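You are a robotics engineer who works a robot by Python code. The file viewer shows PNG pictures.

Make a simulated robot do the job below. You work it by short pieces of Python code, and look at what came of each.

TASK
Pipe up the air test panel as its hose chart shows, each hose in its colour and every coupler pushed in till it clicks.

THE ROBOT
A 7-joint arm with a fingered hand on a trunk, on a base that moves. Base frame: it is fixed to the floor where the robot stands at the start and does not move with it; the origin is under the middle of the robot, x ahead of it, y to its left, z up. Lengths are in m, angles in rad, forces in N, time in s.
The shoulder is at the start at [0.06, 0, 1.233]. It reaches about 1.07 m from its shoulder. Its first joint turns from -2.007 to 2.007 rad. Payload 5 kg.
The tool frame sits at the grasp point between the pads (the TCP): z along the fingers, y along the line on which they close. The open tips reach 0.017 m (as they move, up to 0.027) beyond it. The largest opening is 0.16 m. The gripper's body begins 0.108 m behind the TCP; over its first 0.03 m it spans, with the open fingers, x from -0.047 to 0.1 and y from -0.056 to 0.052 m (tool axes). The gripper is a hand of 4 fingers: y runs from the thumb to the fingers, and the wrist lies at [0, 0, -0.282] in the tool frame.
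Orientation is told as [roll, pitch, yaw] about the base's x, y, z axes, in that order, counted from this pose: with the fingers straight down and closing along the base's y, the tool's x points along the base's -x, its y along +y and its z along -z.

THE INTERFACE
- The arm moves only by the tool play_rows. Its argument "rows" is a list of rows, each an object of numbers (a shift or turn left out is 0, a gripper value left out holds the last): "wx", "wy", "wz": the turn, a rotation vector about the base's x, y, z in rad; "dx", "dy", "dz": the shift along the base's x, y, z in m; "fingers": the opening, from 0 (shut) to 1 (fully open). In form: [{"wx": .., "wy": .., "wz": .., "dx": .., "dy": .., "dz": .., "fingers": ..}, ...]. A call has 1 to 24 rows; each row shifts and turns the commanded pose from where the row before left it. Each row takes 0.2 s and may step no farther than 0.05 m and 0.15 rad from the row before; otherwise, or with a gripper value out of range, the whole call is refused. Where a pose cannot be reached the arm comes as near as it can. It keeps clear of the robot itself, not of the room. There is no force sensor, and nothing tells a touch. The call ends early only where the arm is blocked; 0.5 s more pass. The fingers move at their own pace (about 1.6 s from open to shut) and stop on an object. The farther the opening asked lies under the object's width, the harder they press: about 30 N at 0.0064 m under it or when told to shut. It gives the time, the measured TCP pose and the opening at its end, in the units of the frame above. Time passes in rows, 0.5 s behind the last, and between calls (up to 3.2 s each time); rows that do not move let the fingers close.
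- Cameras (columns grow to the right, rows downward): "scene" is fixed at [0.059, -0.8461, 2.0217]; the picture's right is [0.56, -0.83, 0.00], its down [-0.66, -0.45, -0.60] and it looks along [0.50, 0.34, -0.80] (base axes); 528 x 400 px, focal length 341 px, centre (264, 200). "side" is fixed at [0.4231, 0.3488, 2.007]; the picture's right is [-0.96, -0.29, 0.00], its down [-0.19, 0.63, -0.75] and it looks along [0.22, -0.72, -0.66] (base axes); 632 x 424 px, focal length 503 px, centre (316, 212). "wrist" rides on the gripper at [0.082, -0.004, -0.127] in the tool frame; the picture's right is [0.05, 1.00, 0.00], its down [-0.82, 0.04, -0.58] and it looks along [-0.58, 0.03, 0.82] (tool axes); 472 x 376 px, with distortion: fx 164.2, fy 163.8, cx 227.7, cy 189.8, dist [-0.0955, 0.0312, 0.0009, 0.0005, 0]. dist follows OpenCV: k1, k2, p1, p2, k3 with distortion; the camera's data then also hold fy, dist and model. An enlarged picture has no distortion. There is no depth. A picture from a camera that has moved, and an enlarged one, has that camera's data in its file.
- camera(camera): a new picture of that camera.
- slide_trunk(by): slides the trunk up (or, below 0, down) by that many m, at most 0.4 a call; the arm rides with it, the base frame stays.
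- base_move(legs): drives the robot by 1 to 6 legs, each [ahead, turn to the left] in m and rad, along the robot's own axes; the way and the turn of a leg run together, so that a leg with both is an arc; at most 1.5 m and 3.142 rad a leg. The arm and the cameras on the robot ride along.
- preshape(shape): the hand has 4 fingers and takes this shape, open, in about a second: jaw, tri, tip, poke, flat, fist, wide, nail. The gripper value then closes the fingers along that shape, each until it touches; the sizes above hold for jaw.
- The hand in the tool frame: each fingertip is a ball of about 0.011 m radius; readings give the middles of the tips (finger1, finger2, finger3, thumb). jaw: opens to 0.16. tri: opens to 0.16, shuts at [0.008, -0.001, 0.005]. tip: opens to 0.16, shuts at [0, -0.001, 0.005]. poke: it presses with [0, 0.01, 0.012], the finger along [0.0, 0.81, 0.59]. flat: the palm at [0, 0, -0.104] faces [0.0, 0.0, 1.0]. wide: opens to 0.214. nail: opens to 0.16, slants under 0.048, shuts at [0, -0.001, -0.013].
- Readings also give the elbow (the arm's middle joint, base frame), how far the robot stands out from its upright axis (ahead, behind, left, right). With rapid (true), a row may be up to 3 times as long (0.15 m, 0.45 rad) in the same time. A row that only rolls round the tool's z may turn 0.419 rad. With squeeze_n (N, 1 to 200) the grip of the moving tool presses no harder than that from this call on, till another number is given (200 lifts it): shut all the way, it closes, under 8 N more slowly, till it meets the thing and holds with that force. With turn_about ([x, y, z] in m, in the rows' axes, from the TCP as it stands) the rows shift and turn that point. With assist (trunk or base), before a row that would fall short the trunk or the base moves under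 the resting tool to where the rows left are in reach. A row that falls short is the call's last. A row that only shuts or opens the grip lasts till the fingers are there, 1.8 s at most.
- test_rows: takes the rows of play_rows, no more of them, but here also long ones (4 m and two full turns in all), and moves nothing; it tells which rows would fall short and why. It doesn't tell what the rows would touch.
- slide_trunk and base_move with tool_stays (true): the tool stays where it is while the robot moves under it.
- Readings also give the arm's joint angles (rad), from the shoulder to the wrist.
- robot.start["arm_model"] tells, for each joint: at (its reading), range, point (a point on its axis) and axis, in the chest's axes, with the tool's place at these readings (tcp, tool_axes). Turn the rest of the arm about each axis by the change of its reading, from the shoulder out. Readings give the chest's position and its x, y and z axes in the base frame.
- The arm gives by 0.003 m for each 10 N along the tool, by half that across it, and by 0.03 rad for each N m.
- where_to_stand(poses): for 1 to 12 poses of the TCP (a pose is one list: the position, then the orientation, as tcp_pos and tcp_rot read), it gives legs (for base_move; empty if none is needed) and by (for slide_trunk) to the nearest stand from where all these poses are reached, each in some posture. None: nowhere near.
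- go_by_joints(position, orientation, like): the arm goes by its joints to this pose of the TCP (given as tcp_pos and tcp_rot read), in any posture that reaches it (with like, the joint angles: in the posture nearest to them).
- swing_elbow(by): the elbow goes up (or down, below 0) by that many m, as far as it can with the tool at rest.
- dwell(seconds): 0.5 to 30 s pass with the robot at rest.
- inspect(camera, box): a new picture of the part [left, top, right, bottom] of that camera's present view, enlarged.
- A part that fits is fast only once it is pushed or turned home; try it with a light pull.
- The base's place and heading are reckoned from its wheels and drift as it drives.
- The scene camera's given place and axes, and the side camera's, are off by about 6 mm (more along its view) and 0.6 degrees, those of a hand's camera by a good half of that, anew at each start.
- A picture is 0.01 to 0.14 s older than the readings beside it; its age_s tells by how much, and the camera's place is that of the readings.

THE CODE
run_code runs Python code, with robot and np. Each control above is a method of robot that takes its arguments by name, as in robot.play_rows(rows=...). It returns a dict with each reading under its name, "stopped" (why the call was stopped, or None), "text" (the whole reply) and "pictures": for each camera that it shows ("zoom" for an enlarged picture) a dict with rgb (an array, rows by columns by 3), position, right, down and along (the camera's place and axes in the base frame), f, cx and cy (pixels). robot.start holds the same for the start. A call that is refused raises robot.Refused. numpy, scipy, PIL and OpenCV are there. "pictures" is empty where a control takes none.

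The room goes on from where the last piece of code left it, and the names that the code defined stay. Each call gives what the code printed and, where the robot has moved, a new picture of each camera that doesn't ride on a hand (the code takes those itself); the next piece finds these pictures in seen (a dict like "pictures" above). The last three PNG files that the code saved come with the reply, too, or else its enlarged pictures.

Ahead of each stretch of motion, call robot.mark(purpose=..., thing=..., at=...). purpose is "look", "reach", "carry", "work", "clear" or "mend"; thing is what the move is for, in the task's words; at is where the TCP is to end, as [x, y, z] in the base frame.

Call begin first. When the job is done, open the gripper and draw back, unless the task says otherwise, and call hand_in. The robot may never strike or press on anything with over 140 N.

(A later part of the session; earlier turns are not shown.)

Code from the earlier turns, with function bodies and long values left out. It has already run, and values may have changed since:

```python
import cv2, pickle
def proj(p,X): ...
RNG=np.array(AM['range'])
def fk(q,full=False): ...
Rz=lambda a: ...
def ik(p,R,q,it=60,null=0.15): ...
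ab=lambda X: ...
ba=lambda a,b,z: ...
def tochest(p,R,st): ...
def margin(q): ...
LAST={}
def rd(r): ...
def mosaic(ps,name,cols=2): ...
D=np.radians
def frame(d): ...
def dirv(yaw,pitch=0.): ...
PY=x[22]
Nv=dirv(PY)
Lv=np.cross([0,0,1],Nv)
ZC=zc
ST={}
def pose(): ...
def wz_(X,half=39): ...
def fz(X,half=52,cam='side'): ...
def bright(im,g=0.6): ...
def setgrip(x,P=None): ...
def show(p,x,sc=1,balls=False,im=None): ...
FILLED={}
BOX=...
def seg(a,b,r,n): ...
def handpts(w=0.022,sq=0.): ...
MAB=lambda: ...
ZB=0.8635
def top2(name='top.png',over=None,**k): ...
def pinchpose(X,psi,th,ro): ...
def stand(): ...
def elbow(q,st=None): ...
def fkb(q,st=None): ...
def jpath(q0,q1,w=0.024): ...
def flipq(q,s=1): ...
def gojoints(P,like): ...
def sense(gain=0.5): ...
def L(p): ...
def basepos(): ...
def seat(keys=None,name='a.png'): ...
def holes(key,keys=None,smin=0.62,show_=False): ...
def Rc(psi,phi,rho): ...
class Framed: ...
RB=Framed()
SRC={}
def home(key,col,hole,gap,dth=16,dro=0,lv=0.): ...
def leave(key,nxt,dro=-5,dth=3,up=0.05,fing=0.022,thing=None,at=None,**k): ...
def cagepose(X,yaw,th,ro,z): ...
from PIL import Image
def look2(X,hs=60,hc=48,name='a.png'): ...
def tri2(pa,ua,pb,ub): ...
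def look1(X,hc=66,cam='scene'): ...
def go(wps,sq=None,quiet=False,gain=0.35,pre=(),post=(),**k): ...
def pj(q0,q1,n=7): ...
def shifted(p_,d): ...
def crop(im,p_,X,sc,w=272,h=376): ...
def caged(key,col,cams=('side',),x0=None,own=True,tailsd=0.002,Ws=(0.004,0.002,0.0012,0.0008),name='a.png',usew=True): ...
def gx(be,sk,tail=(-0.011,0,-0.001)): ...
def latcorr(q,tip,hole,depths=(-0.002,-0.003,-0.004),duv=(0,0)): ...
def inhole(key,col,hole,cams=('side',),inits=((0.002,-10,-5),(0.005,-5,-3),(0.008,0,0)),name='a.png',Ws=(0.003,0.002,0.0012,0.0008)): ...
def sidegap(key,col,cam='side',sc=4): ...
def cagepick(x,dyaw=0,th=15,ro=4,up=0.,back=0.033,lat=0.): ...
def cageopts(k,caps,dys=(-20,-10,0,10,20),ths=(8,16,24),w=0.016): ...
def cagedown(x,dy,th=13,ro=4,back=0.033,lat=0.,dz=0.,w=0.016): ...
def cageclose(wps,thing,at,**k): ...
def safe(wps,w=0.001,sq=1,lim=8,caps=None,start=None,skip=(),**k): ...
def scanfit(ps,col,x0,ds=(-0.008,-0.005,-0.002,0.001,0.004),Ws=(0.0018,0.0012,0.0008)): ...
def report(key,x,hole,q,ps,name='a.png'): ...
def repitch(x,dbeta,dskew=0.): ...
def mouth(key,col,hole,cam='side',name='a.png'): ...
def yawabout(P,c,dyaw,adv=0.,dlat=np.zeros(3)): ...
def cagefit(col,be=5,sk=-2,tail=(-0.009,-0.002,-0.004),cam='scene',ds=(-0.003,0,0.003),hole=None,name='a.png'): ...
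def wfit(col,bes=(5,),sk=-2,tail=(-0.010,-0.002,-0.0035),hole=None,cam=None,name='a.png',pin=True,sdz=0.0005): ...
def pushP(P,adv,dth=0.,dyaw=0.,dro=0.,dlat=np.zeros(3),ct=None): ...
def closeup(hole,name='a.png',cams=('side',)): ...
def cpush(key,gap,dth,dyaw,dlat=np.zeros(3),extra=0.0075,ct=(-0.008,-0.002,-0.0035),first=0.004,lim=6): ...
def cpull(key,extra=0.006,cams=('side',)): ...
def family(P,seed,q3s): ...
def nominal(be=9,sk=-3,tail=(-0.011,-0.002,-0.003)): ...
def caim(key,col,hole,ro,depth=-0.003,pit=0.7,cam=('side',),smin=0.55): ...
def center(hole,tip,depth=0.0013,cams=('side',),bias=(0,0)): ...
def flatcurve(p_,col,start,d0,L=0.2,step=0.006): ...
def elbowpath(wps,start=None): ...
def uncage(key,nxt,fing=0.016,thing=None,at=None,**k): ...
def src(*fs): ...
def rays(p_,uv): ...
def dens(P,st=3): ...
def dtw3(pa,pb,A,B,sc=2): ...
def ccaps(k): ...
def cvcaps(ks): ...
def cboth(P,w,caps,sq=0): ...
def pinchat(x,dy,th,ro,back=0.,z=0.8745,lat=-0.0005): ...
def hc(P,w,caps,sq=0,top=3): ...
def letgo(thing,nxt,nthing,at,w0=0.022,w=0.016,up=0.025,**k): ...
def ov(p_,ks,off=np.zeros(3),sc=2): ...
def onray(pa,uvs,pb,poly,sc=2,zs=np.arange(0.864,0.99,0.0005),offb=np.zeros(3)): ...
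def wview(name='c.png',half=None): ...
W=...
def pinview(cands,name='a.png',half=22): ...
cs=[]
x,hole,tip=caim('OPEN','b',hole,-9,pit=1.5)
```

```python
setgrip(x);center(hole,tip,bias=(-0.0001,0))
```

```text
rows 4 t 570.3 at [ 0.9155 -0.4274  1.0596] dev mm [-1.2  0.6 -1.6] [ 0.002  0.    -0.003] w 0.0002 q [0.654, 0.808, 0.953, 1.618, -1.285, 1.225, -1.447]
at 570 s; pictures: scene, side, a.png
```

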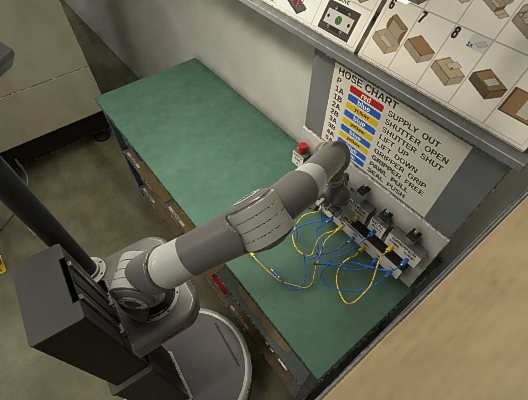

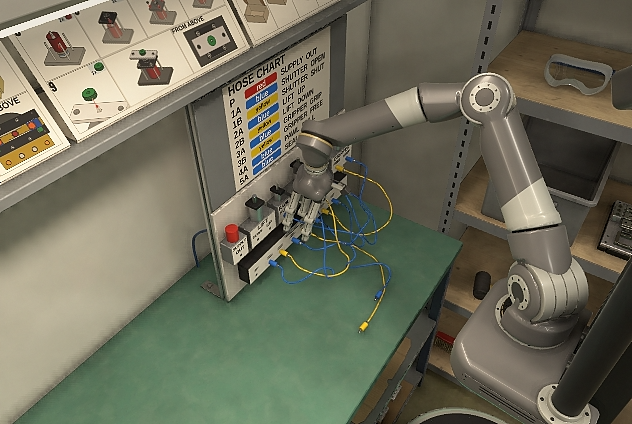

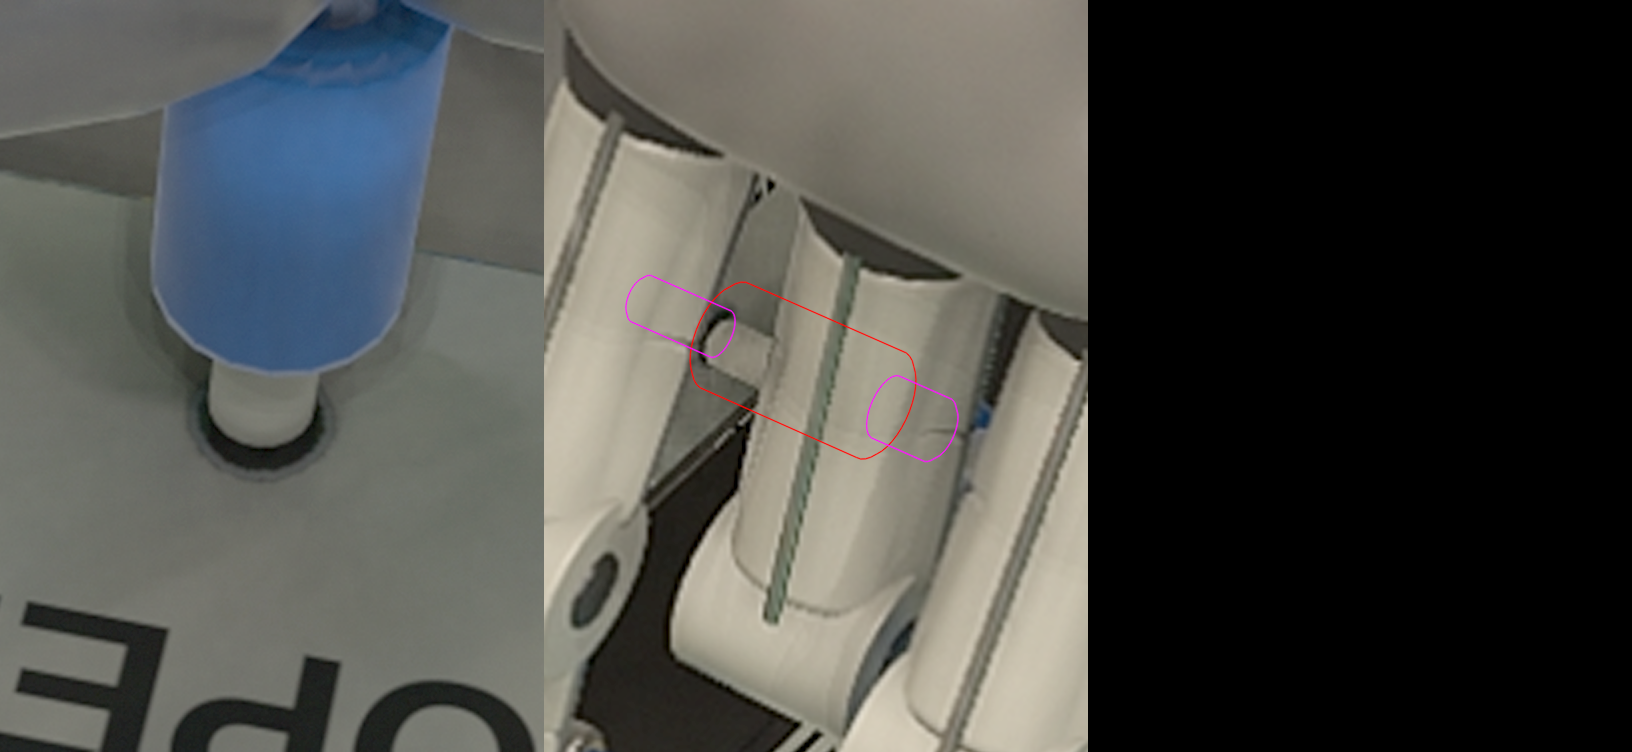

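```python
cpush('OPEN',0.012,7,5,ba(0,0,0.0012),extra=0.007,first=0.005,lim=5)
```

```text
[[(8.7, 'front', 'PULL'), (12.7, 'thumb', 'SHUT')], [(9.2, 'thumb', 'SHUT'), (10.1, 'front', 'PULL')], [(7.5, 'thumb', 'SHUT'), (9.3, 'front', 'PULL')]]
rows 10 t 572.8 at [ 0.9351 -0.4281  1.0599] dev mm [-4.   0.1 -0.5] [ 0.003  0.006 -0.004] w 0.0002 q [0.719, 0.799, 0.99, 1.689, -1.309, 1.047, -1.424]
[[0.0306, 0.1125, -0.0055], [0.0, 0.0076, -0.0109], [-0.0304, 0.1125, -0.0046], [-0.0004, -0.0115, -0.0136]]
at 573 s; pictures: scene, side, a.png
```

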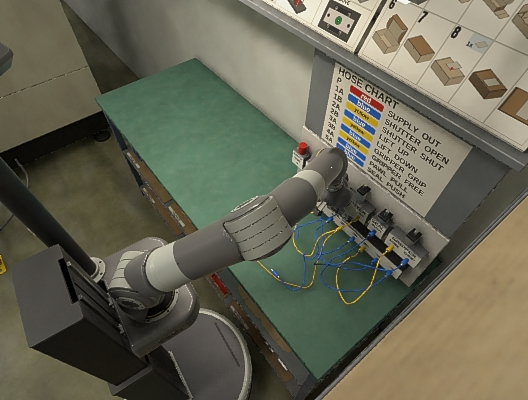

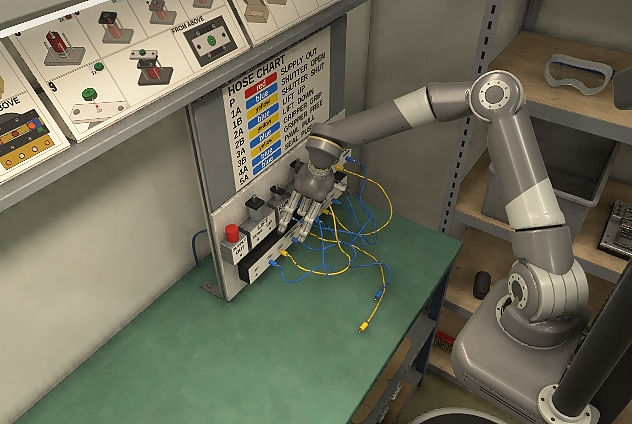

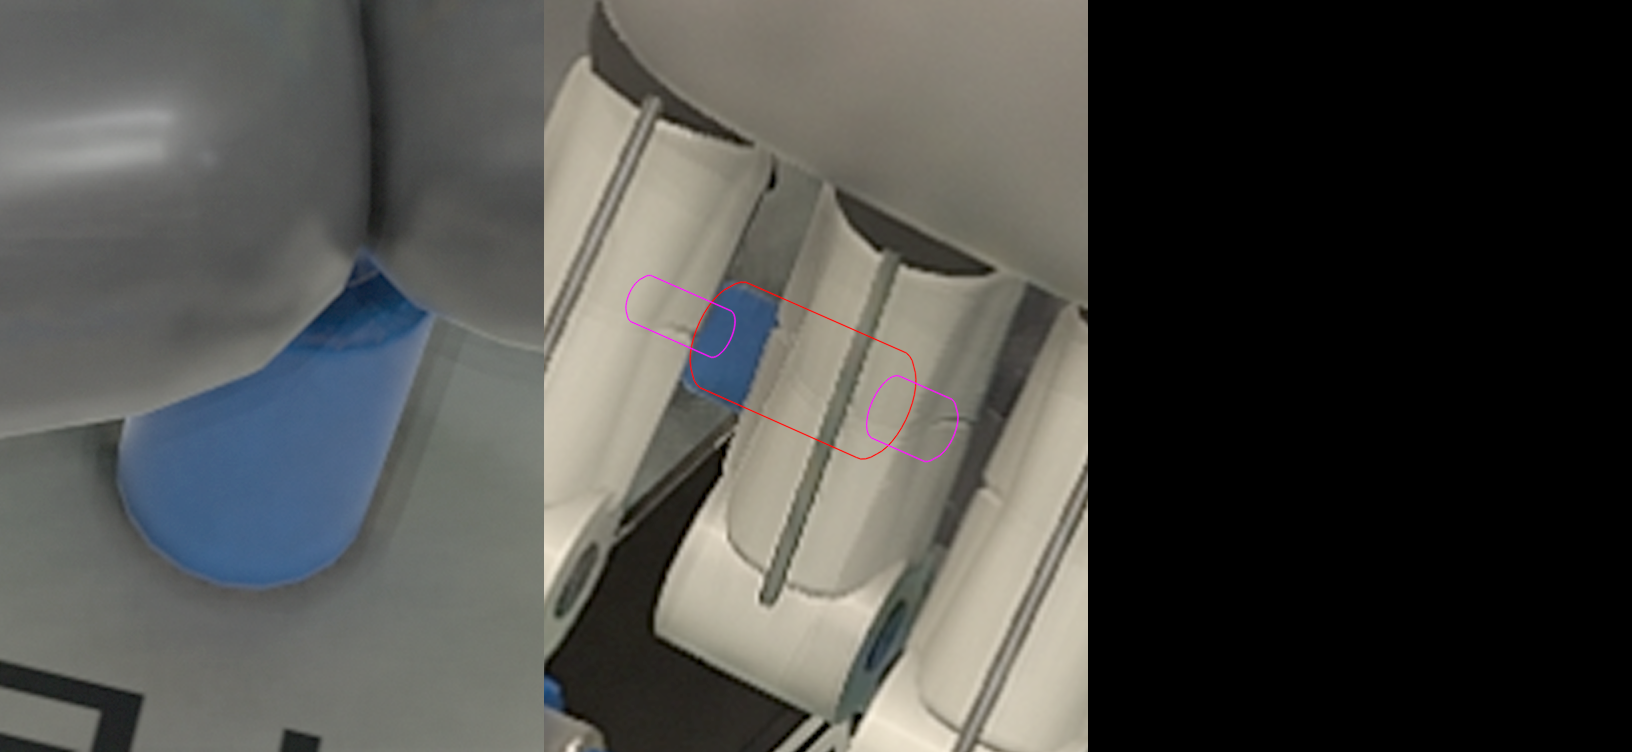

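```python
cpull('OPEN',0.007);print(LAST['fingertips'])
```

```text
rows 5 t 574.4 at [ 0.9241 -0.4281  1.0599] dev mm [ 1.7  1.3 -0.6] [0.002 0.001 0.002] w 0.0002 q [0.735, 0.784, 0.997, 1.716, -1.304, 1.03, -1.412]
hand came back 5.3 elbow [ 0.52 -0.52  1.49]
[[0.0298, 0.0984, 0.0024], [0.0, 0.0076, -0.0109], [-0.0304, 0.0996, 0.0032], [-0.0003, -0.0129, -0.0133]]
at 574 s; pictures: scene, side, a.png
```

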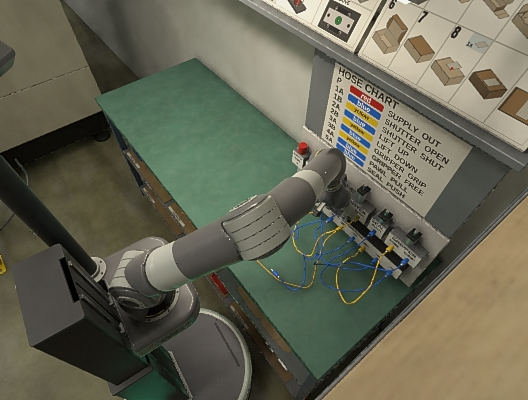

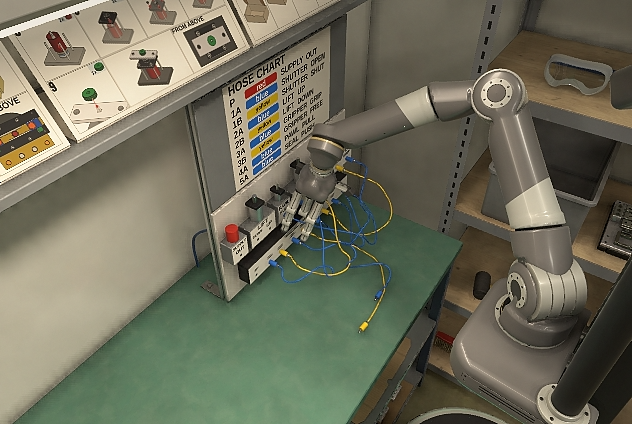

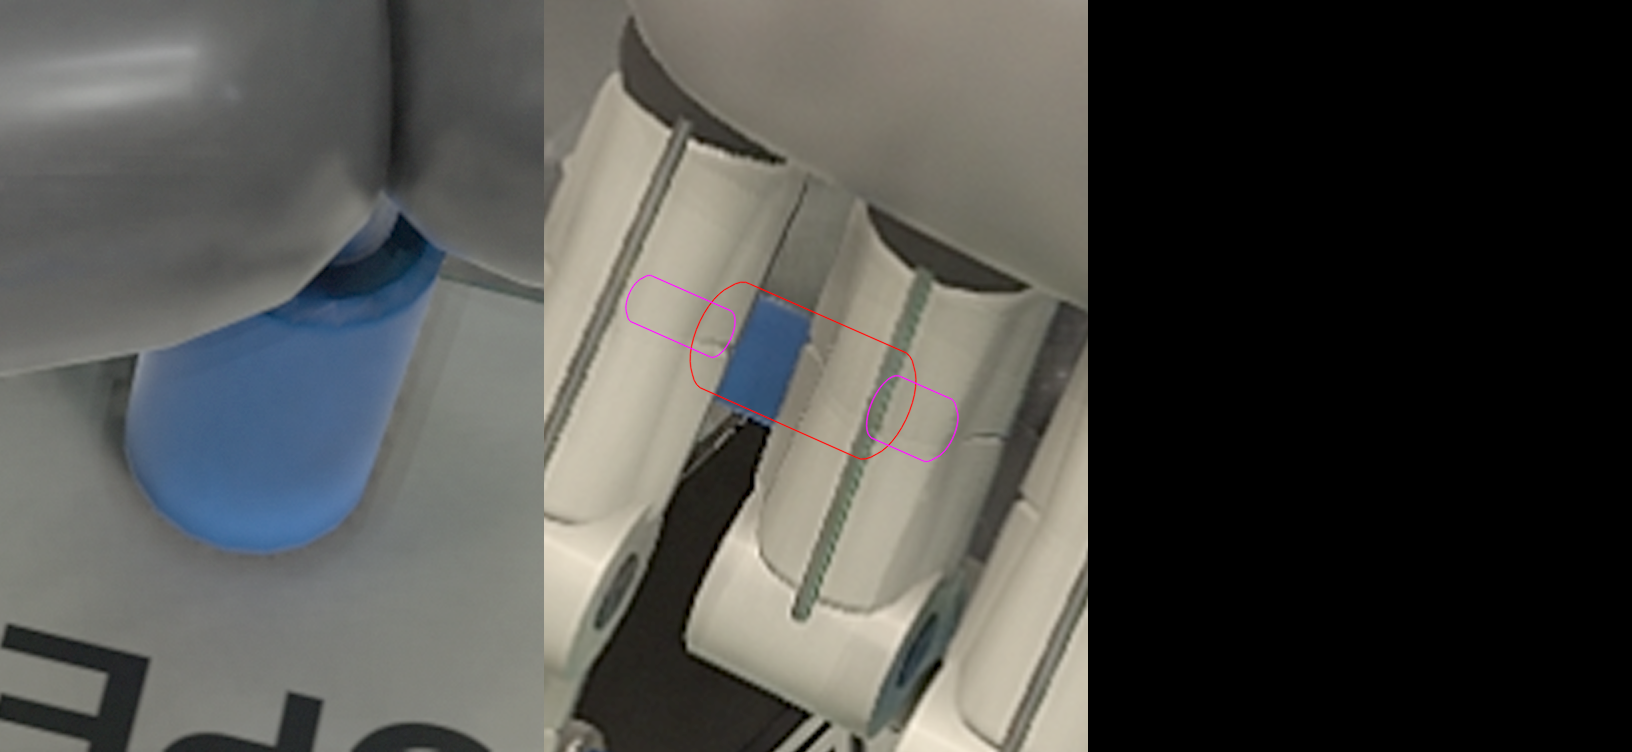

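```python
FILLED['OPEN']='b'
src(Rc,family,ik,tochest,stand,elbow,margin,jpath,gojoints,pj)
```

```text
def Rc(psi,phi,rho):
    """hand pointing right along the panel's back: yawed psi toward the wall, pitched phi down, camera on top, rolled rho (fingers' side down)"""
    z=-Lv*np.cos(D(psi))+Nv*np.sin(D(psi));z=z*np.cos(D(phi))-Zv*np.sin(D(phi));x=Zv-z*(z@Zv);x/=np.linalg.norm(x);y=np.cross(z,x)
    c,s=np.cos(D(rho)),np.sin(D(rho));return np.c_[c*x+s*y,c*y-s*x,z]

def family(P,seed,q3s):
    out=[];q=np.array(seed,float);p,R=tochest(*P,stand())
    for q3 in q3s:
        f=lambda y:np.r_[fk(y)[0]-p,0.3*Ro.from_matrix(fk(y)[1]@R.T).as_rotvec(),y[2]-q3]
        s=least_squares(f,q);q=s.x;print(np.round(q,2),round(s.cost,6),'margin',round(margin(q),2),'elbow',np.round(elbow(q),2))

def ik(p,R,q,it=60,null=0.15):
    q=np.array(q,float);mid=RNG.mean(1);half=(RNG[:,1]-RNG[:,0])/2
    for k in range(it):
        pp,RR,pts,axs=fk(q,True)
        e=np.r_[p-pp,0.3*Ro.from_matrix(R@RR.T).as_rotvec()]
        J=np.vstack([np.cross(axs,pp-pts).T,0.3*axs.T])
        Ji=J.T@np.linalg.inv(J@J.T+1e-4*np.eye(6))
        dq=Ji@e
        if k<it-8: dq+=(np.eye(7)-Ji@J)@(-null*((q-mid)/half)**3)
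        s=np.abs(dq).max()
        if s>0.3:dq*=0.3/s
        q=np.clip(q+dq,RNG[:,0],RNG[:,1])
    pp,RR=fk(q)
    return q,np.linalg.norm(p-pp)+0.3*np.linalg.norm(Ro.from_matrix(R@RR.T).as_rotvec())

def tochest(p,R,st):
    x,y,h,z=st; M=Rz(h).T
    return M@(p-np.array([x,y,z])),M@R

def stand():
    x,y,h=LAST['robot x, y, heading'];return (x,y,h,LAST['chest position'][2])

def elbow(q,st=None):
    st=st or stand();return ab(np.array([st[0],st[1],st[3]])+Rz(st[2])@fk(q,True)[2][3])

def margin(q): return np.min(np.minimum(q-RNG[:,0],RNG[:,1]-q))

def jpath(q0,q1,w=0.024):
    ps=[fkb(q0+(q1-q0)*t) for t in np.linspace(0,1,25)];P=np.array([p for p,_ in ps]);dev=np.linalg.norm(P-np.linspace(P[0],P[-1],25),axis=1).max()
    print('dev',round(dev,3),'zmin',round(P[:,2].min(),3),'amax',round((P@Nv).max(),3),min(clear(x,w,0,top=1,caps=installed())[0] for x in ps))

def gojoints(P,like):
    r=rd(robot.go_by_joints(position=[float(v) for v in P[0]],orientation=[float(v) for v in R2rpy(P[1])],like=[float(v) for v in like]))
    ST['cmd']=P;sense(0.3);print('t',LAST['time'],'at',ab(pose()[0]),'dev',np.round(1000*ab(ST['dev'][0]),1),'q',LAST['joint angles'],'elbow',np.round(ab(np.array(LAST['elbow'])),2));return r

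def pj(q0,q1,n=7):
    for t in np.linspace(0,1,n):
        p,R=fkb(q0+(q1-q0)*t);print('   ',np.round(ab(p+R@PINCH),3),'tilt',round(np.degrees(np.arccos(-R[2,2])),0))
at 574 s; pictures: none, as the robot has not moved
```

```python
print(PY,np.round(RNG,3).tolist());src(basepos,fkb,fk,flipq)
print(basepos())
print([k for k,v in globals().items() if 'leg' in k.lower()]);print(globals().get('legs'))
print(list(SRC)[:5],len(SRC))
print(robot.start['arm_model'])
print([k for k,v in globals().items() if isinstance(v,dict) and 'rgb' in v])
```

```text
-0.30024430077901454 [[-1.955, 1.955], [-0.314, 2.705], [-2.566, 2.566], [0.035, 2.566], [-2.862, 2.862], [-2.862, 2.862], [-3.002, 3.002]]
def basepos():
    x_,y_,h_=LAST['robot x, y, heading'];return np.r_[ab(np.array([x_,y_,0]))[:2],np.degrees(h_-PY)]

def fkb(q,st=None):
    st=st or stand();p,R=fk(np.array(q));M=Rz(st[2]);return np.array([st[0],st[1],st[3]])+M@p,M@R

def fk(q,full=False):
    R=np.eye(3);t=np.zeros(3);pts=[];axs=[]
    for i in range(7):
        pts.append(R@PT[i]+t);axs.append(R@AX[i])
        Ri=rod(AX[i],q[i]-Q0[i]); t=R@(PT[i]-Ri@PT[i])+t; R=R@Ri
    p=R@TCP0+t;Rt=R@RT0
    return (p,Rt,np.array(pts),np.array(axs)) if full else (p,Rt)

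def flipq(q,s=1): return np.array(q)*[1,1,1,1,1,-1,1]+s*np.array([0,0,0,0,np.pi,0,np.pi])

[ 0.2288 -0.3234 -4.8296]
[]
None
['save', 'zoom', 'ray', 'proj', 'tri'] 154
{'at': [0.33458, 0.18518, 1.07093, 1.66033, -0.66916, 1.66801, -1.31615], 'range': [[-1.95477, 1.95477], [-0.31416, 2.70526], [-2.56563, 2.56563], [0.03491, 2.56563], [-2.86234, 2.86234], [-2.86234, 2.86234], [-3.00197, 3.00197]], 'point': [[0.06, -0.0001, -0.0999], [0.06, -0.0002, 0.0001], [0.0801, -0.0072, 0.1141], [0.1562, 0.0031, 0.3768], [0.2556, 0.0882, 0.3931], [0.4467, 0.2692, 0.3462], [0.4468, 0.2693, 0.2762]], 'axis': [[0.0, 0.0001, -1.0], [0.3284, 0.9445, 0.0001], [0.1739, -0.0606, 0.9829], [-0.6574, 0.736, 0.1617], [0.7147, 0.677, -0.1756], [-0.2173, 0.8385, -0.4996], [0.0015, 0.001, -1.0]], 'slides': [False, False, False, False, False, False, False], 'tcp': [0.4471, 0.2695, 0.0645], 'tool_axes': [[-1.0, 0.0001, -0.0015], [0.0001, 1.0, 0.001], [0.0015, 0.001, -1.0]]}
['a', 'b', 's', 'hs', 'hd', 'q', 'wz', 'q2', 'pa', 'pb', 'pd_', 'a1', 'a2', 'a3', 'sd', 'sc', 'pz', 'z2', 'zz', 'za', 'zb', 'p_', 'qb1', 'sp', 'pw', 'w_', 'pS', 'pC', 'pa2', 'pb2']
at 574 s; pictures: none, as the robot has not moved
```

```python
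def armfr(q,st=None):
    """wrist centre, elbow, and link-5 axes (forearm dir, joint-6 axis)"""
    st=st or stand();p,R,pts,axs=fk(np.array(q),True);M=Rz(st[2]);o=np.array([st[0],st[1],st[3]]);pts=o+pts@M.T;axs=axs@M.T
    return pts,axs,o+M@p,M@R
q=np.array(LAST['joint angles']);pts,axs,p,R=armfr(q);print(np.round([ab(v) for v in pts],3),np.round([ab(v) for v in axs],2))
Wc_=pts[5];print(np.round(ab(p-0.282*R[:,2]),3))
ims=[]
for cam,h in(('side',85),('scene',62)):
    s=fz(Wc_*0.8+pts[3]*0.2-np.array([0,0,0.03]),h,cam);im=cv2.resize(bright(s['rgb'],.8),None,fx=2,fy=2,interpolation=cv2.INTER_CUBIC)
    def ln(a,b,c):
        uv=(proj(s,np.array([a,b]))*2).astype(int);cv2.line(im,tuple(map(int,uv[0])),tuple(map(int,uv[1])),c,1)
    ln(pts[3],Wc_,(255,0,0));ln(Wc_,Wc_+0.08*axs[5],(0,255,0));ln(Wc_,Wc_-0.08*axs[5],(0,0,255));ln(Wc_,p,(255,255,0))
    _,e1,e2=frame(axs[5])
    for t in(-0.04,0,0.04):
        c=[Wc_+t*axs[5]+0.045*(np.cos(a)*e1+np.sin(a)*e2) for a in np.linspace(0,6.284,40)]
        for i in range(39): ln(c[i],c[i+1],(255,0,255))
    Image.fromarray(im).save('a.png' if cam=='side' else 'b.png')
```

```text
[[ 0.289 -0.329  1.132]
 [ 0.289 -0.329  1.233]
 [ 0.344 -0.388  1.315]
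 [ 0.51  -0.517  1.491]
 [ 0.634 -0.489  1.456]
 [ 0.847 -0.392  1.327]
 [ 0.866 -0.4    1.261]] [[ 0.    0.   -1.  ]
 [ 0.73  0.68  0.  ]
 [ 0.48 -0.52  0.71]
 [-0.01  0.81  0.59]
 [ 0.8   0.36 -0.48]
 [-0.11  0.76 -0.64]
 [ 0.27 -0.11 -0.96]]
[ 0.847 -0.392  1.328]
at 574 s; pictures: a.png, b.png
```

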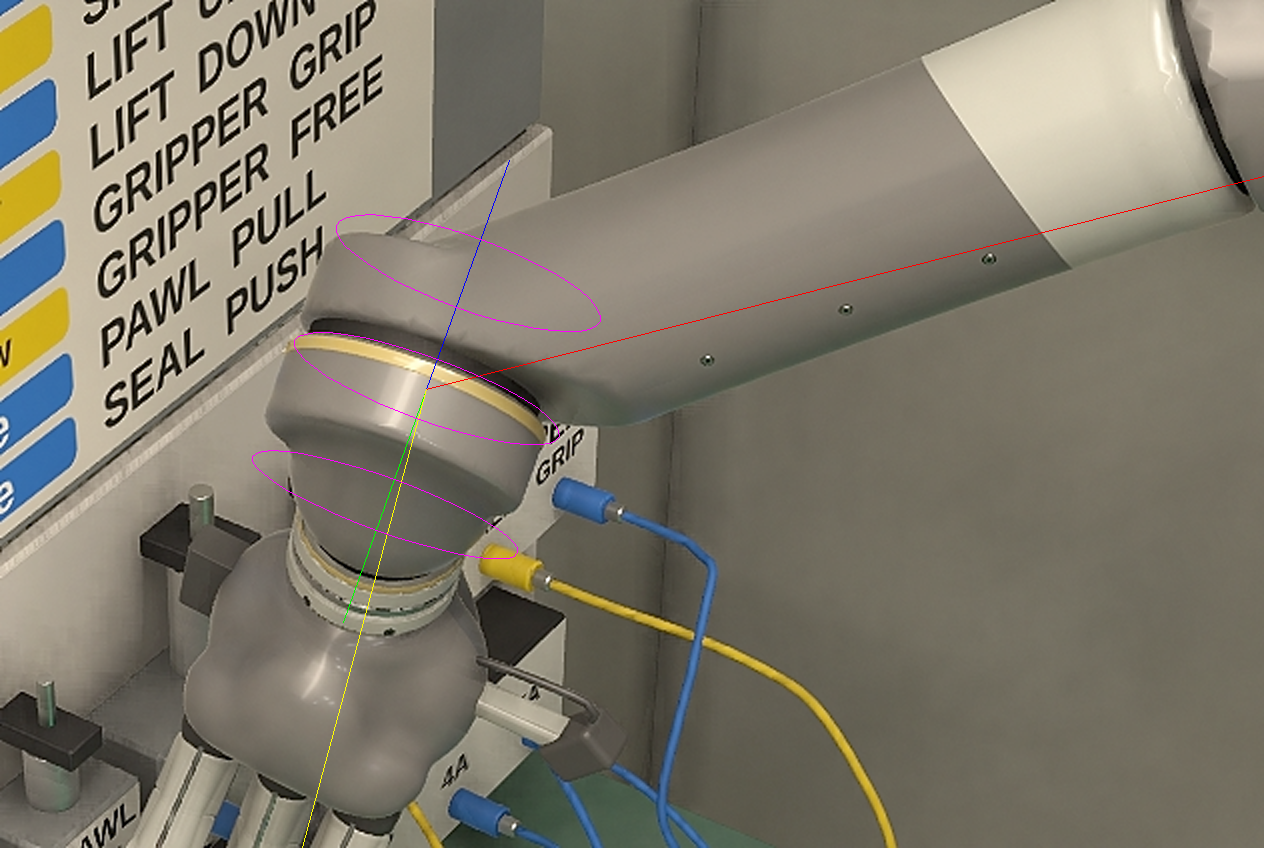

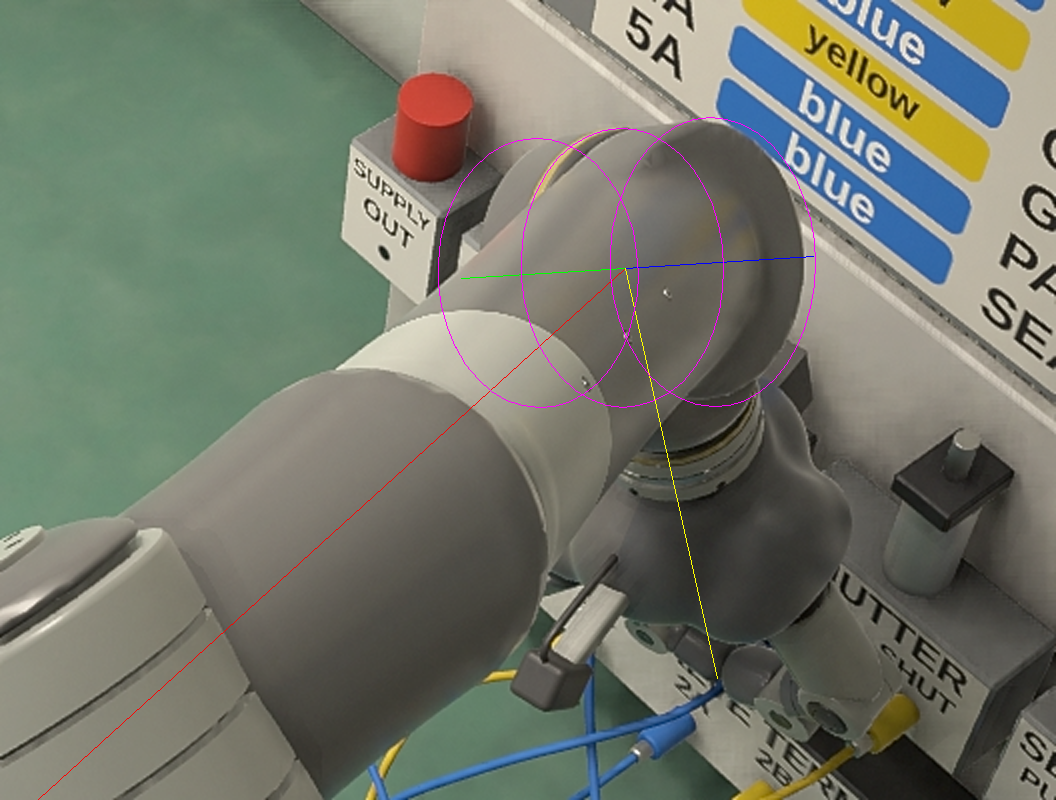

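```python
from scipy.optimize import minimize
FLAT=dict(tip=np.array([0.035,0.017]),th=np.array([-0.04,0.0]))
def flatpts():
    P={};ty,tz=FLAT['tip']
    for nm,xx in(('low',-0.03),('mid',0.),('up',0.03)):
        J=[np.array([xx,0.03,-0.105]),np.array([xx,0.046,-0.048]),np.array([xx,0.045,-0.009]),np.array([xx,ty,tz])] if 'J' not in FLAT else [np.r_[xx,j] for j in FLAT['J']]
        P[nm]=np.array(seg(J[0],J[1],0.0125,5)+seg(J[1],J[2],0.0115,4)+seg(J[2],J[3],0.011,4))
    J=[np.array([0,-0.04,-0.105]),np.array([0,-0.043,-0.045]),np.r_[0,FLAT['th']]] if 'T' not in FLAT else [np.array(j) for j in FLAT['T']]
    P['thumb']=np.array(sum([seg(J[i],J[i+1],0.014,5) for i in range(len(J)-1)],[]))
    H=handpts();P['palm']=H['palm'];P['cam']=H['cam'];P['flange']=np.array(seg([0,0,-0.175],[0,0,-0.215],0.033,3)+[np.r_[0,0,-0.245,0.037]]);return P
def armpts(q,st,H):
    pts,axs,p,R=armfr(q,st);out={k:np.c_[p+S[:,:3]@R.T,S[:,3]] for k,S in H.items()};Wc=pts[5];_,e1,e2=frame(axs[5])
    out['housing']=np.array([np.r_[Wc+t*axs[5]+0.037*(np.cos(a)*e1+np.sin(a)*e2),0.008] for t in(-0.031,-0.005,0.022) for a in np.arange(16)*np.pi/8])
    out['fore']=np.array([np.r_[Wc-t*axs[4],0.041 if t<0.2 else 0.047] for t in np.arange(0.035,0.34,0.015)]);return out,p,R,pts
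PIPE=np.array([ba(a,-0.197,z) for a,z in[(1.186,0.8635),(1.185,0.92),(1.177,0.974),(1.147,1.029),(1.106,1.064),(1.06,1.08),(1.02,1.082)]]);PIPER=0.005
def clears(S,skip=(),boxes=None):
    o=[];M=MAB().T
    for nm,X in S.items():
        Y=X[:,:3]@M;r=X[:,3]
        for bn in boxes or('plate','post','wall','supply','terminal','knob','foot','bolt'):
            b=BOX[bn];q=np.maximum(np.array(b[0::2])-Y,Y-np.array(b[1::2]));o.append(((np.linalg.norm(np.maximum(q,0),axis=1)+np.minimum(q.max(1),0)-r).min(),nm,bn))
        o.append(((Y[:,2]-ZB-r).min(),nm,'bench'))
        a=PIPE[:-1];d=PIPE[1:]-a;t=np.clip(np.einsum('ijk,jk->ij',X[:,None,:3]-a,d)/(d*d).sum(1),0,1);o.append(((np.linalg.norm(X[:,None,:3]-a-t[...,None]*d,axis=2)-r[:,None]).min()-PIPER,nm,'pipe'))
    return [x_ for x_ in o if (x_[1],x_[2]) not in skip]
def mkstand(a,b,h,z): X=ba(a,b,0);return (X[0],X[1],PY+D(h),z)
def solve(T,q0,st0,free=(1,3),H=None,skip=(('low','bench'),),q4min=0.12,a0=None):
    H=H or flatpts();tipT=np.r_[-0.03,FLAT['tip']]
    def un(y):
        s=list(st0)
        for i,k in enumerate(free): s[k]=y[8+i]
        return mkstand(*s),s
    def cons(y):
        S,p,R,_=armpts(y[:7],un(y)[0],H);return (np.array([c[0] for c in clears(S,skip)])-y[7])*10
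    def eq(y):
        p,R=fkb(y[:7],un(y)[0]);return (p+R@tipT-T)*10
    bd=[(lo+0.08,hi-0.08) for lo,hi in RNG];bd[3]=(q4min,2.4);bd+=[(-0.1,0.03)]+[{1:(-0.2,0.2),3:(0.9,1.35)}[k] for k in free]
    s=minimize(lambda y:-10*y[7],np.r_[q0,0,[st0[k] for k in free]],method='SLSQP',bounds=bd,constraints=[dict(type='ineq',fun=cons),dict(type='eq',fun=eq)],options=dict(maxiter=80,ftol=1e-5))
    y=s.x;S,p,R,pts=armpts(y[:7],un(y)[0],H);z=R[:,2];psi=np.degrees(np.arctan2(z@Nv,-z@Lv));phi=-np.degrees(np.arcsin(z[2]));R0=Rc(psi,phi,0);rho=np.degrees(np.arctan2(R[:,0]@R0[:,1],R[:,0]@R0[:,0]))
    print('clr %.1f err %.1f'%(1000*y[7],100*np.abs(eq(y)).max()),'q',np.round(y[:7],2),'st',np.round(un(y)[1],3),'psi,phi,rho',np.round([psi,phi,rho]),'wrist',np.round(ab(pts[5]),3),'elbow',np.round(ab(pts[3]),2),[(round(1000*c[0]),c[1],c[2]) for c in sorted(clears(S,skip))[:4]]);return y,un(y)[1]
st0=[0.255,-0.04,0,1.06];T=ba(1.088,-0.372,ZC+0.018);R_=Rc(9,12,5);P_=(T-R_@np.r_[-0.03,FLAT['tip']],R_);seeds=[]
rng=np.random.default_rng(0)
for i in range(60):
    q,e=ik(*tochest(*P_,mkstand(*st0)),rng.uniform(RNG[:,0],RNG[:,1]))
    if e<0.012 and not any(np.sign(q[5])==np.sign(s[5]) and np.abs(q-s).max()<1.0 for s in seeds): seeds.append(q);print(np.round(q,2),round(e,4))
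```

```text
[-0.24  1.56 -1.22  0.64 -0.49  1.21  3.  ] 0.0009
[-0.24  1.8  -1.94  0.64 -2.1  -1.28  0.3 ] 0.0
[ 0.21  1.39  0.49  0.64  1.75 -1.73  0.98] 0.0
[ 0.38  1.7   1.63  0.64  0.78 -2.03  0.85] 0.0
[0.34 1.83 2.07 0.64 2.13 2.   2.51] 0.0
at 574 s; pictures: none, as the robot has not moved
```

```python
import time
for q4 in np.arange(0.1,0.8,0.1):
    q=np.array([0,1.4,0,q4,0,1,0]);pts=fk(q,True)[2];print(round(q4,1),round(np.linalg.norm(pts[5]-pts[1]),4),end='; ')
print()
t0=time.time();SOL={}
for i,s in enumerate(seeds):
    if time.time()-t0>70: break
    SOL[i]=solve(ba(1.088,-0.372,ZC+0.018),s,st0,q4min=0.45)
print(time.time()-t0)
```

```text
0.1 0.7829; 0.2 0.7839; 0.3 0.783; 0.4 0.7801; 0.5 0.7753; 0.6 0.7685; 0.7 0.7598; 
clr 16.9 err 0.0 q [-0.22  1.52 -1.35  0.45 -0.6   1.5   2.88] st [ 0.255 -0.075  0.     0.943] psi,phi,rho [5. 4. 8.] wrist [ 1.093 -0.075  0.943] elbow [ 0.7  -0.03  0.95] [(17, 'flange', 'post'), (17, 'palm', 'bench'), (17, 'palm', 'pipe'), (18, 'palm', 'post')]
clr 16.9 err 0.0 q [-0.22  1.62 -1.78  0.45 -2.4  -1.51  0.51] st [ 0.255 -0.075  0.     0.943] psi,phi,rho [5. 4. 8.] wrist [ 1.093 -0.075  0.943] elbow [ 0.7  -0.03  0.93] [(17, 'palm', 'bench'), (17, 'flange', 'post'), (17, 'fore', 'bench'), (17, 'palm', 'pipe')]
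clr 16.9 err 0.0 q [ 0.08  1.36  0.38  0.45  1.86 -1.89  0.95] st [ 0.255 -0.075  0.     0.943] psi,phi,rho [5. 4. 8.] wrist [ 1.093 -0.075  0.943] elbow [ 0.7  -0.09  0.99] [(17, 'flange', 'post'), (17, 'palm', 'bench'), (17, 'fore', 'plate'), (17, 'palm', 'pipe')]
clr 14.8 err 0.0 q [ 0.32  1.57  1.56  0.45  0.69 -1.94  0.69] st [0.255 0.002 0.    0.936] psi,phi,rho [6. 3. 4.] wrist [ 1.089 -0.074  0.937] elbow [ 0.69 -0.08  0.94] [(15, 'flange', 'post'), (15, 'fore', 'plate'), (15, 'palm', 'bench'), (17, 'housing', 'bench')]
clr 14.9 err 0.0 q [0.28 1.74 2.1  0.45 2.08 1.9  2.44] st [ 0.255 -0.007  0.     0.988] psi,phi,rho [ 7.  6. -2.] wrist [ 1.089 -0.075  0.946] elbow [ 0.69 -0.08  0.94] [(15, 'fore', 'bench'), (15, 'palm', 'bench'), (15, 'fore', 'plate'), (15, 'flange', 'post')]
6.69280743598938
at 574 s; pictures: none, as the robot has not moved
```

```python
for i in(0,2,3,4):
    y,s=SOL[i];solve(ba(1.088,-0.3975,ZC+0.015),y[:7],s,q4min=0.4)
print('path, branch 2, fixed stand')
for st in([0.255,-0.04,0,0.98],):
  q=SOL[2][0][:7]
  for T in[(1.088,-0.3975,0.015),(1.088,-0.372,0.018),(1.088,-0.32,0.015),(1.085,-0.27,0.015),(1.078,-0.22,0.015),(1.072,-0.17,0.019),(1.072,-0.12,0.015),(1.07,-0.05,0.015)]:
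    print(T,end=' ');y,_=solve(ba(T[0],T[1],ZC+T[2]),q,st,free=(),q4min=0.4,skip=(('low','bench'),('low','foot'),('low','bolt')));q=y[:7]
  for T in[(1.11,-0.30,0.015),(1.135,-0.23,0.015),(1.145,-0.18,0.015),(1.145,-0.13,0.015)]:
    print(T,end=' ');y,_=solve(ba(T[0],T[1],ZC+T[2]),SOL[2][0][:7],st,free=(),q4min=0.4,skip=(('low','bench'),('low','foot'),('low','bolt')))
```

```text
clr 13.3 err 0.0 q [-0.19  1.56 -1.49  0.4  -0.46  1.52  2.76] st [ 0.255 -0.094  0.     0.937] psi,phi,rho [5. 4. 4.] wrist [ 1.095 -0.1    0.937] elbow [ 0.7  -0.06  0.94] [(13, 'palm', 'bench'), (13, 'flange', 'post'), (13, 'fore', 'plate'), (14, 'fore', 'post')]
clr 12.4 err 0.0 q [-0.08  1.42 -0.75  0.4   2.78 -1.53  0.65] st [ 0.255 -0.057  0.     0.937] psi,phi,rho [5. 3. 4.] wrist [ 1.094 -0.099  0.935] elbow [ 0.7  -0.05  0.96] [(12, 'palm', 'bench'), (12, 'flange', 'post'), (12, 'fore', 'plate'), (13, 'fore', 'post')]
clr 6.3 err 0.0 q [ 0.11  1.37  0.03  0.4   2.06 -1.76  1.42] st [ 0.255 -0.019  0.     0.932] psi,phi,rho [ 1.  0. 39.] wrist [ 1.091 -0.099  0.932] elbow [ 0.7  -0.06  0.97] [(6, 'cam', 'plate'), (6, 'fore', 'plate'), (6, 'palm', 'bench'), (7, 'flange', 'post')]
clr 2.2 err 0.0 q [0.28 1.84 2.49 0.4  1.76 1.67 2.53] st [0.255 0.019 0.    1.016] psi,phi,rho [ 8.  3. -3.] wrist [ 1.081 -0.098  0.929] elbow [ 0.69 -0.06  0.94] [(2, 'flange', 'post'), (2, 'fore', 'bench'), (2, 'fore', 'plate'), (5, 'palm', 'bench')]
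path, branch 2, fixed stand
(1.088, -0.3975, 0.015) clr 10.9 err 0.0 q [-0.05  1.46 -0.72  0.4   2.78 -1.46  0.47] st [ 0.255 -0.04   0.     0.98 ] psi,phi,rho [ 7.  7. -6.] wrist [ 1.092 -0.102  0.948] elbow [ 0.7  -0.05  0.99] [(11, 'flange', 'post'), (11, 'fore', 'plate'), (11, 'palm', 'bench'), (11, 'fore', 'post')]
(1.088, -0.372, 0.018) clr 17.1 err 0.0 q [-0.08  1.46 -0.68  0.4   2.74 -1.56  0.82] st [ 0.255 -0.04   0.     0.98 ] psi,phi,rho [ 5.  4. 10.] wrist [ 1.094 -0.075  0.944] elbow [ 0.7  -0.03  0.99] [(17, 'palm', 'pipe'), (17, 'flange', 'post'), (17, 'palm', 'bench'), (18, 'palm', 'post')]
(1.088, -0.32, 0.015) clr 6.3 err 0.0 q [-0.11  1.41 -0.47  0.4   2.66 -1.65  0.69] st [ 0.255 -0.04   0.     0.98 ] psi,phi,rho [5. 9. 1.] wrist [ 1.095 -0.028  0.962] elbow [ 0.7  -0.02  1.01] [(6, 'palm', 'post'), (6, 'cam', 'pipe'), (10, 'palm', 'pipe'), (12, 'thumb', 'pipe')]
(1.085, -0.27, 0.015) clr 8.8 err 0.0 q [-0.17  1.45 -0.45  0.4   2.62 -1.75  0.74] st [ 0.255 -0.04   0.     0.98 ] psi,phi,rho [ 6.  4. -2.] wrist [1.091 0.028 0.936] elbow [0.7  0.01 0.99] [(9, 'palm', 'post'), (9, 'palm', 'bench'), (9, 'palm', 'bolt'), (9, 'palm', 'foot')]
(1.078, -0.22, 0.015) clr 0.3 err 0.0 q [-0.17  1.32 -0.28  0.4   2.78 -1.81  0.71] st [ 0.255 -0.04   0.     0.98 ] psi,phi,rho [ 5. 22.  2.] wrist [1.089 0.047 1.026] elbow [0.7  0.01 1.04] [(0, 'low', 'post'), (0, 'mid', 'post'), (1, 'up', 'post'), (14, 'thumb', 'pipe')]
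(1.072, -0.17, 0.019) clr 0.2 err 0.0 q [-0.27  1.28 -0.29  0.52  2.78 -1.76  0.09] st [ 0.255 -0.04   0.     0.98 ] psi,phi,rho [  9.  23. -36.] wrist [1.075 0.108 1.009] elbow [0.69 0.05 1.05] [(0, 'low', 'post'), (0, 'thumb', 'bench'), (10, 'thumb', 'foot'), (17, 'mid', 'post')]
(1.072, -0.12, 0.015) clr 23.7 err 0.0 q [-0.3   1.17 -0.22  0.63  2.78 -1.71  0.41] st [ 0.255 -0.04   0.     0.98 ] psi,phi,rho [ 13.  29. -16.] wrist [1.058 0.136 1.046] elbow [0.67 0.06 1.09] [(24, 'low', 'post'), (24, 'thumb', 'bench'), (25, 'mid', 'post'), (26, 'up', 'post')]
(1.07, -0.05, 0.015) clr 30.0 err 0.0 q [-0.36  1.13 -0.16  0.67  2.78 -1.71  0.51] st [ 0.255 -0.04   0.     0.98 ] psi,phi,rho [ 17.  32. -11.] wrist [1.037 0.193 1.063] elbow [0.66 0.08 1.11] [(30, 'thumb', 'bench'), (36, 'mid', 'bench'), (42, 'thumb', 'wall'), (61, 'up', 'bench')]
(1.11, -0.3, 0.015) clr 3.2 err 0.0 q [ 0.07  1.29  0.35  0.71  1.81 -1.78  0.97] st [ 0.255 -0.04   0.     0.98 ] psi,phi,rho [14.  5.  2.] wrist [ 1.072 -0.005  0.941] elbow [ 0.7  -0.06  1.05] [(3, 'thumb', 'pipe'), (3, 'palm', 'post'), (3, 'palm', 'bolt'), (8, 'thumb', 'wall')]
(1.135, -0.23, 0.015) clr 4.3 err 0.0 q [-0.02  1.02  0.14  1.28  1.53 -1.47  1.31] st [ 0.255 -0.04   0.     0.98 ] psi,phi,rho [37.  0.  7.] wrist [0.981 0.028 0.921] elbow [ 0.66 -0.03  1.15] [(4, 'housing', 'bench'), (4, 'up', 'post'), (4, 'thumb', 'wall'), (4, 'thumb', 'pipe')]
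(1.145, -0.18, 0.015) clr 14.6 err 0.0 q [-0.01  1.16  0.39  0.89  1.86 -1.78  1.76] st [ 0.255 -0.04   0.     0.98 ] psi,phi,rho [21.  9. 46.] wrist [1.042 0.089 0.978] elbow [ 0.68 -0.02  1.1 ] [(15, 'mid', 'bolt'), (15, 'thumb', 'wall'), (15, 'up', 'post'), (15, 'thumb', 'pipe')]
(1.145, -0.13, 0.015) clr 27.2 err 0.0 q [ 0.64  1.02  1.03  1.7   0.87 -1.18  0.66] st [ 0.255 -0.04   0.     0.98 ] psi,phi,rho [72. 15. -8.] wrist [ 0.889 -0.005  0.986] elbow [ 0.61 -0.22  1.17] [(27, 'palm', 'bench'), (27, 'up', 'wall'), (27, 'thumb', 'wall'), (27, 'low', 'post')]
at 574 s; pictures: none, as the robot has not moved
```

```python
W=[pinchpose(ba(0.84,-0.40,1.125),10,12,-4),pinchpose(ba(0.77,-0.20,1.11),25,6,0),pinchpose(ba(0.76,0.06,1.06),40,0,0)]
uncage('OPEN',W,thing='red hose behind the panel',at=ba(1.1,-0.36,0.91))
seat(['OPEN','SHUT','PULL','1A','2A','2B'],'b.png')
top2(a0=0.55,a1=1.0,b0=-0.78,b1=0.0,res=0.0008)
```

```text
clear 74 [(13.9, 0, 'thumb', 'SHUT'), (21.4, 0, 'finger', 'PULL'), (27.2, 0, 'front', 'lift'), (69.1, 7, 'thumb', 'shutter')]
track [-0.19  0.85  0.91  1.53 -1.09  1.33 -1.48] (np.float64(0.0), np.float64(0.58), np.float64(0.1))
18 rows: every row is in reach
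rows 17 t 579.5 at [0.7589 0.0622 1.046 ] dev mm [ 0.7  3.5 -1.5] [-0.001 -0.001 -0.002] w 0.0169 q [-0.134, 0.925, 1.038, 1.525, -1.239, 1.4, -1.424]
OPEN [(-0.2, 77, 0.42), (-0.2, 77, 0.42), None]
SHUT [(-0.3, 77, 0.59), (-0.3, 77, 0.59), None]
PULL [(0.1, 76, 0.73), (0.1, 76, 0.73), None]
1A [(0.3, 82, 0.2), (0.3, 76, 0.21), (-0.3, 5, 0.17)]
2A [(0.4, 76, 0.29), (0.4, 76, 0.29), None]
2B [(0.0, 74, 0.52), (0.0, 74, 0.52), None]
at 580 s; pictures: scene, side, b.png, top.png
```

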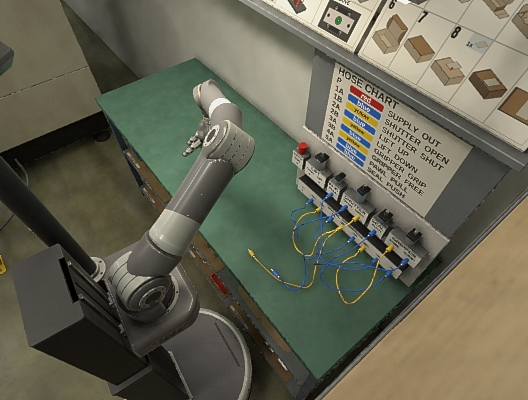

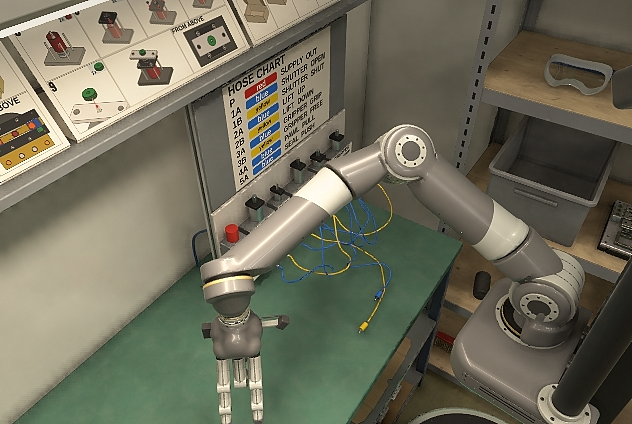

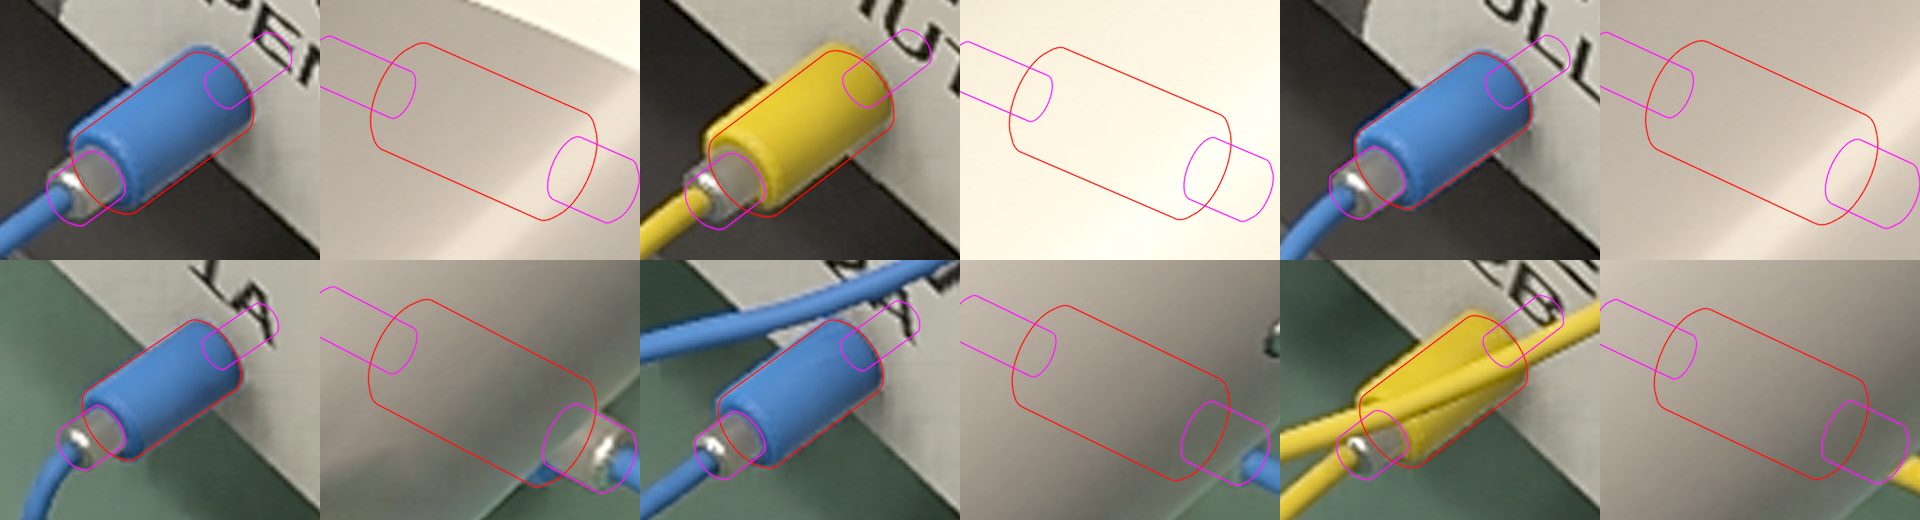

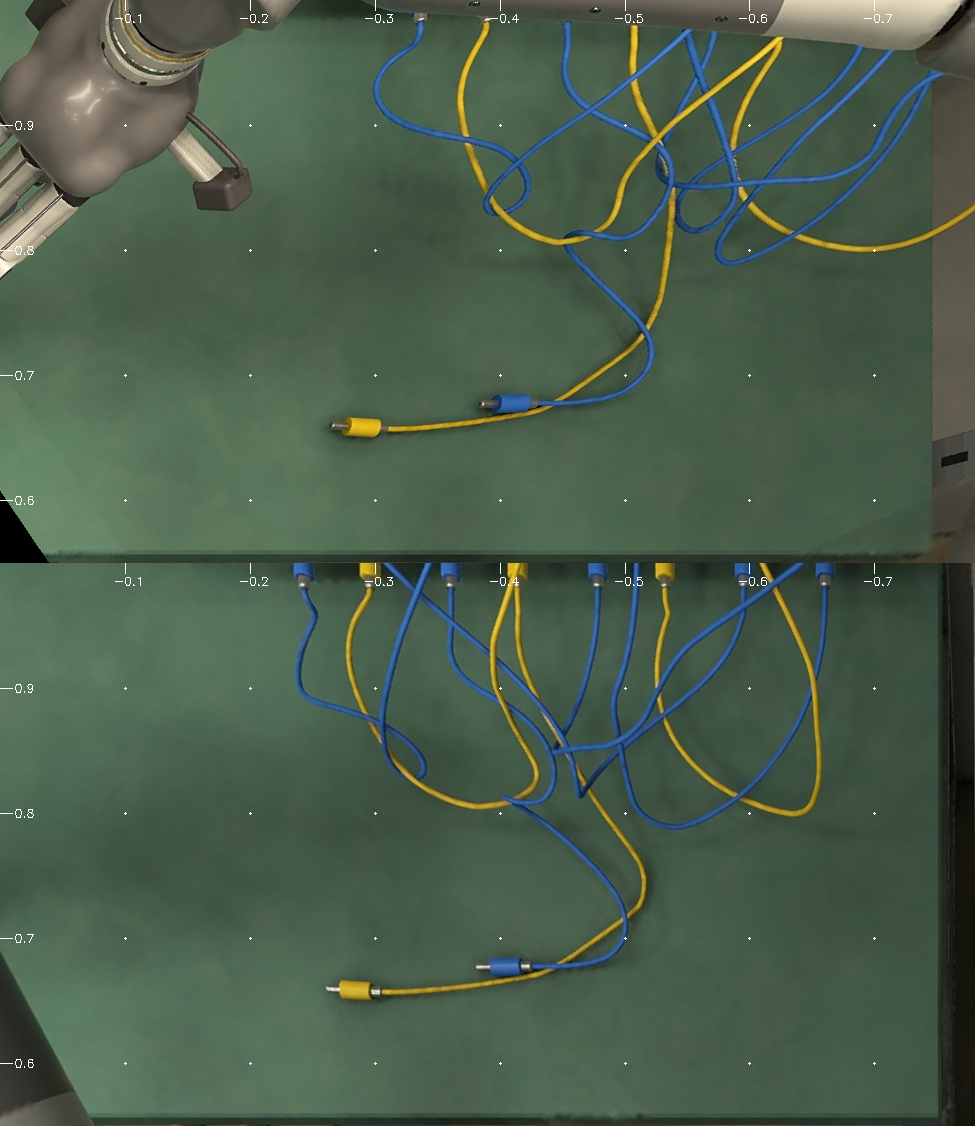

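```python
RB.mark(purpose='reach',thing='red hose behind the panel',at=L(ba(1.1,-0.36,0.91)))
rd(RB.preshape(shape='flat'));sense(0.5);print(LAST['fingertips'],LAST['width'])
p,R=pose()
def handov(s,H,P=None,sc=2,col=(255,0,0)):
    p,R=P or ST['meas'];im=cv2.resize(bright(s['rgb'],.8),None,fx=sc,fy=sc,interpolation=cv2.INTER_CUBIC)
    for k,S in H.items():
        X=p+S[:,:3]@R.T;uv=proj(s,X)*sc;dz=(X-np.array(s['position']))@np.array(s['along'])
        for u,r_,z_ in zip(uv,S[:,3],dz):
            if z_>0.02: cv2.circle(im,(int(u[0]),int(u[1])),int(r_*s['f']*sc/z_),col,1)
    return im
BEF={c:fz(p-0.09*R[:,2],h,c) for c,h in(('side',75),('scene',42))}
Image.fromarray(handov(BEF['side'],{})).save('a.png');Image.fromarray(handov(BEF['scene'],{})).save('b.png');BEF['wrist']=wview('c.png');BEF['P']=ST['meas']
```

```text
[[0.0297, 0.0168, 0.0191], [-0.0003, 0.04, 0.0202], [-0.03, 0.015, 0.0182], [0.0, 0.0241, 0.0018]] 0.0
at 580 s; pictures: scene, side, a.png, b.png, c.png
```

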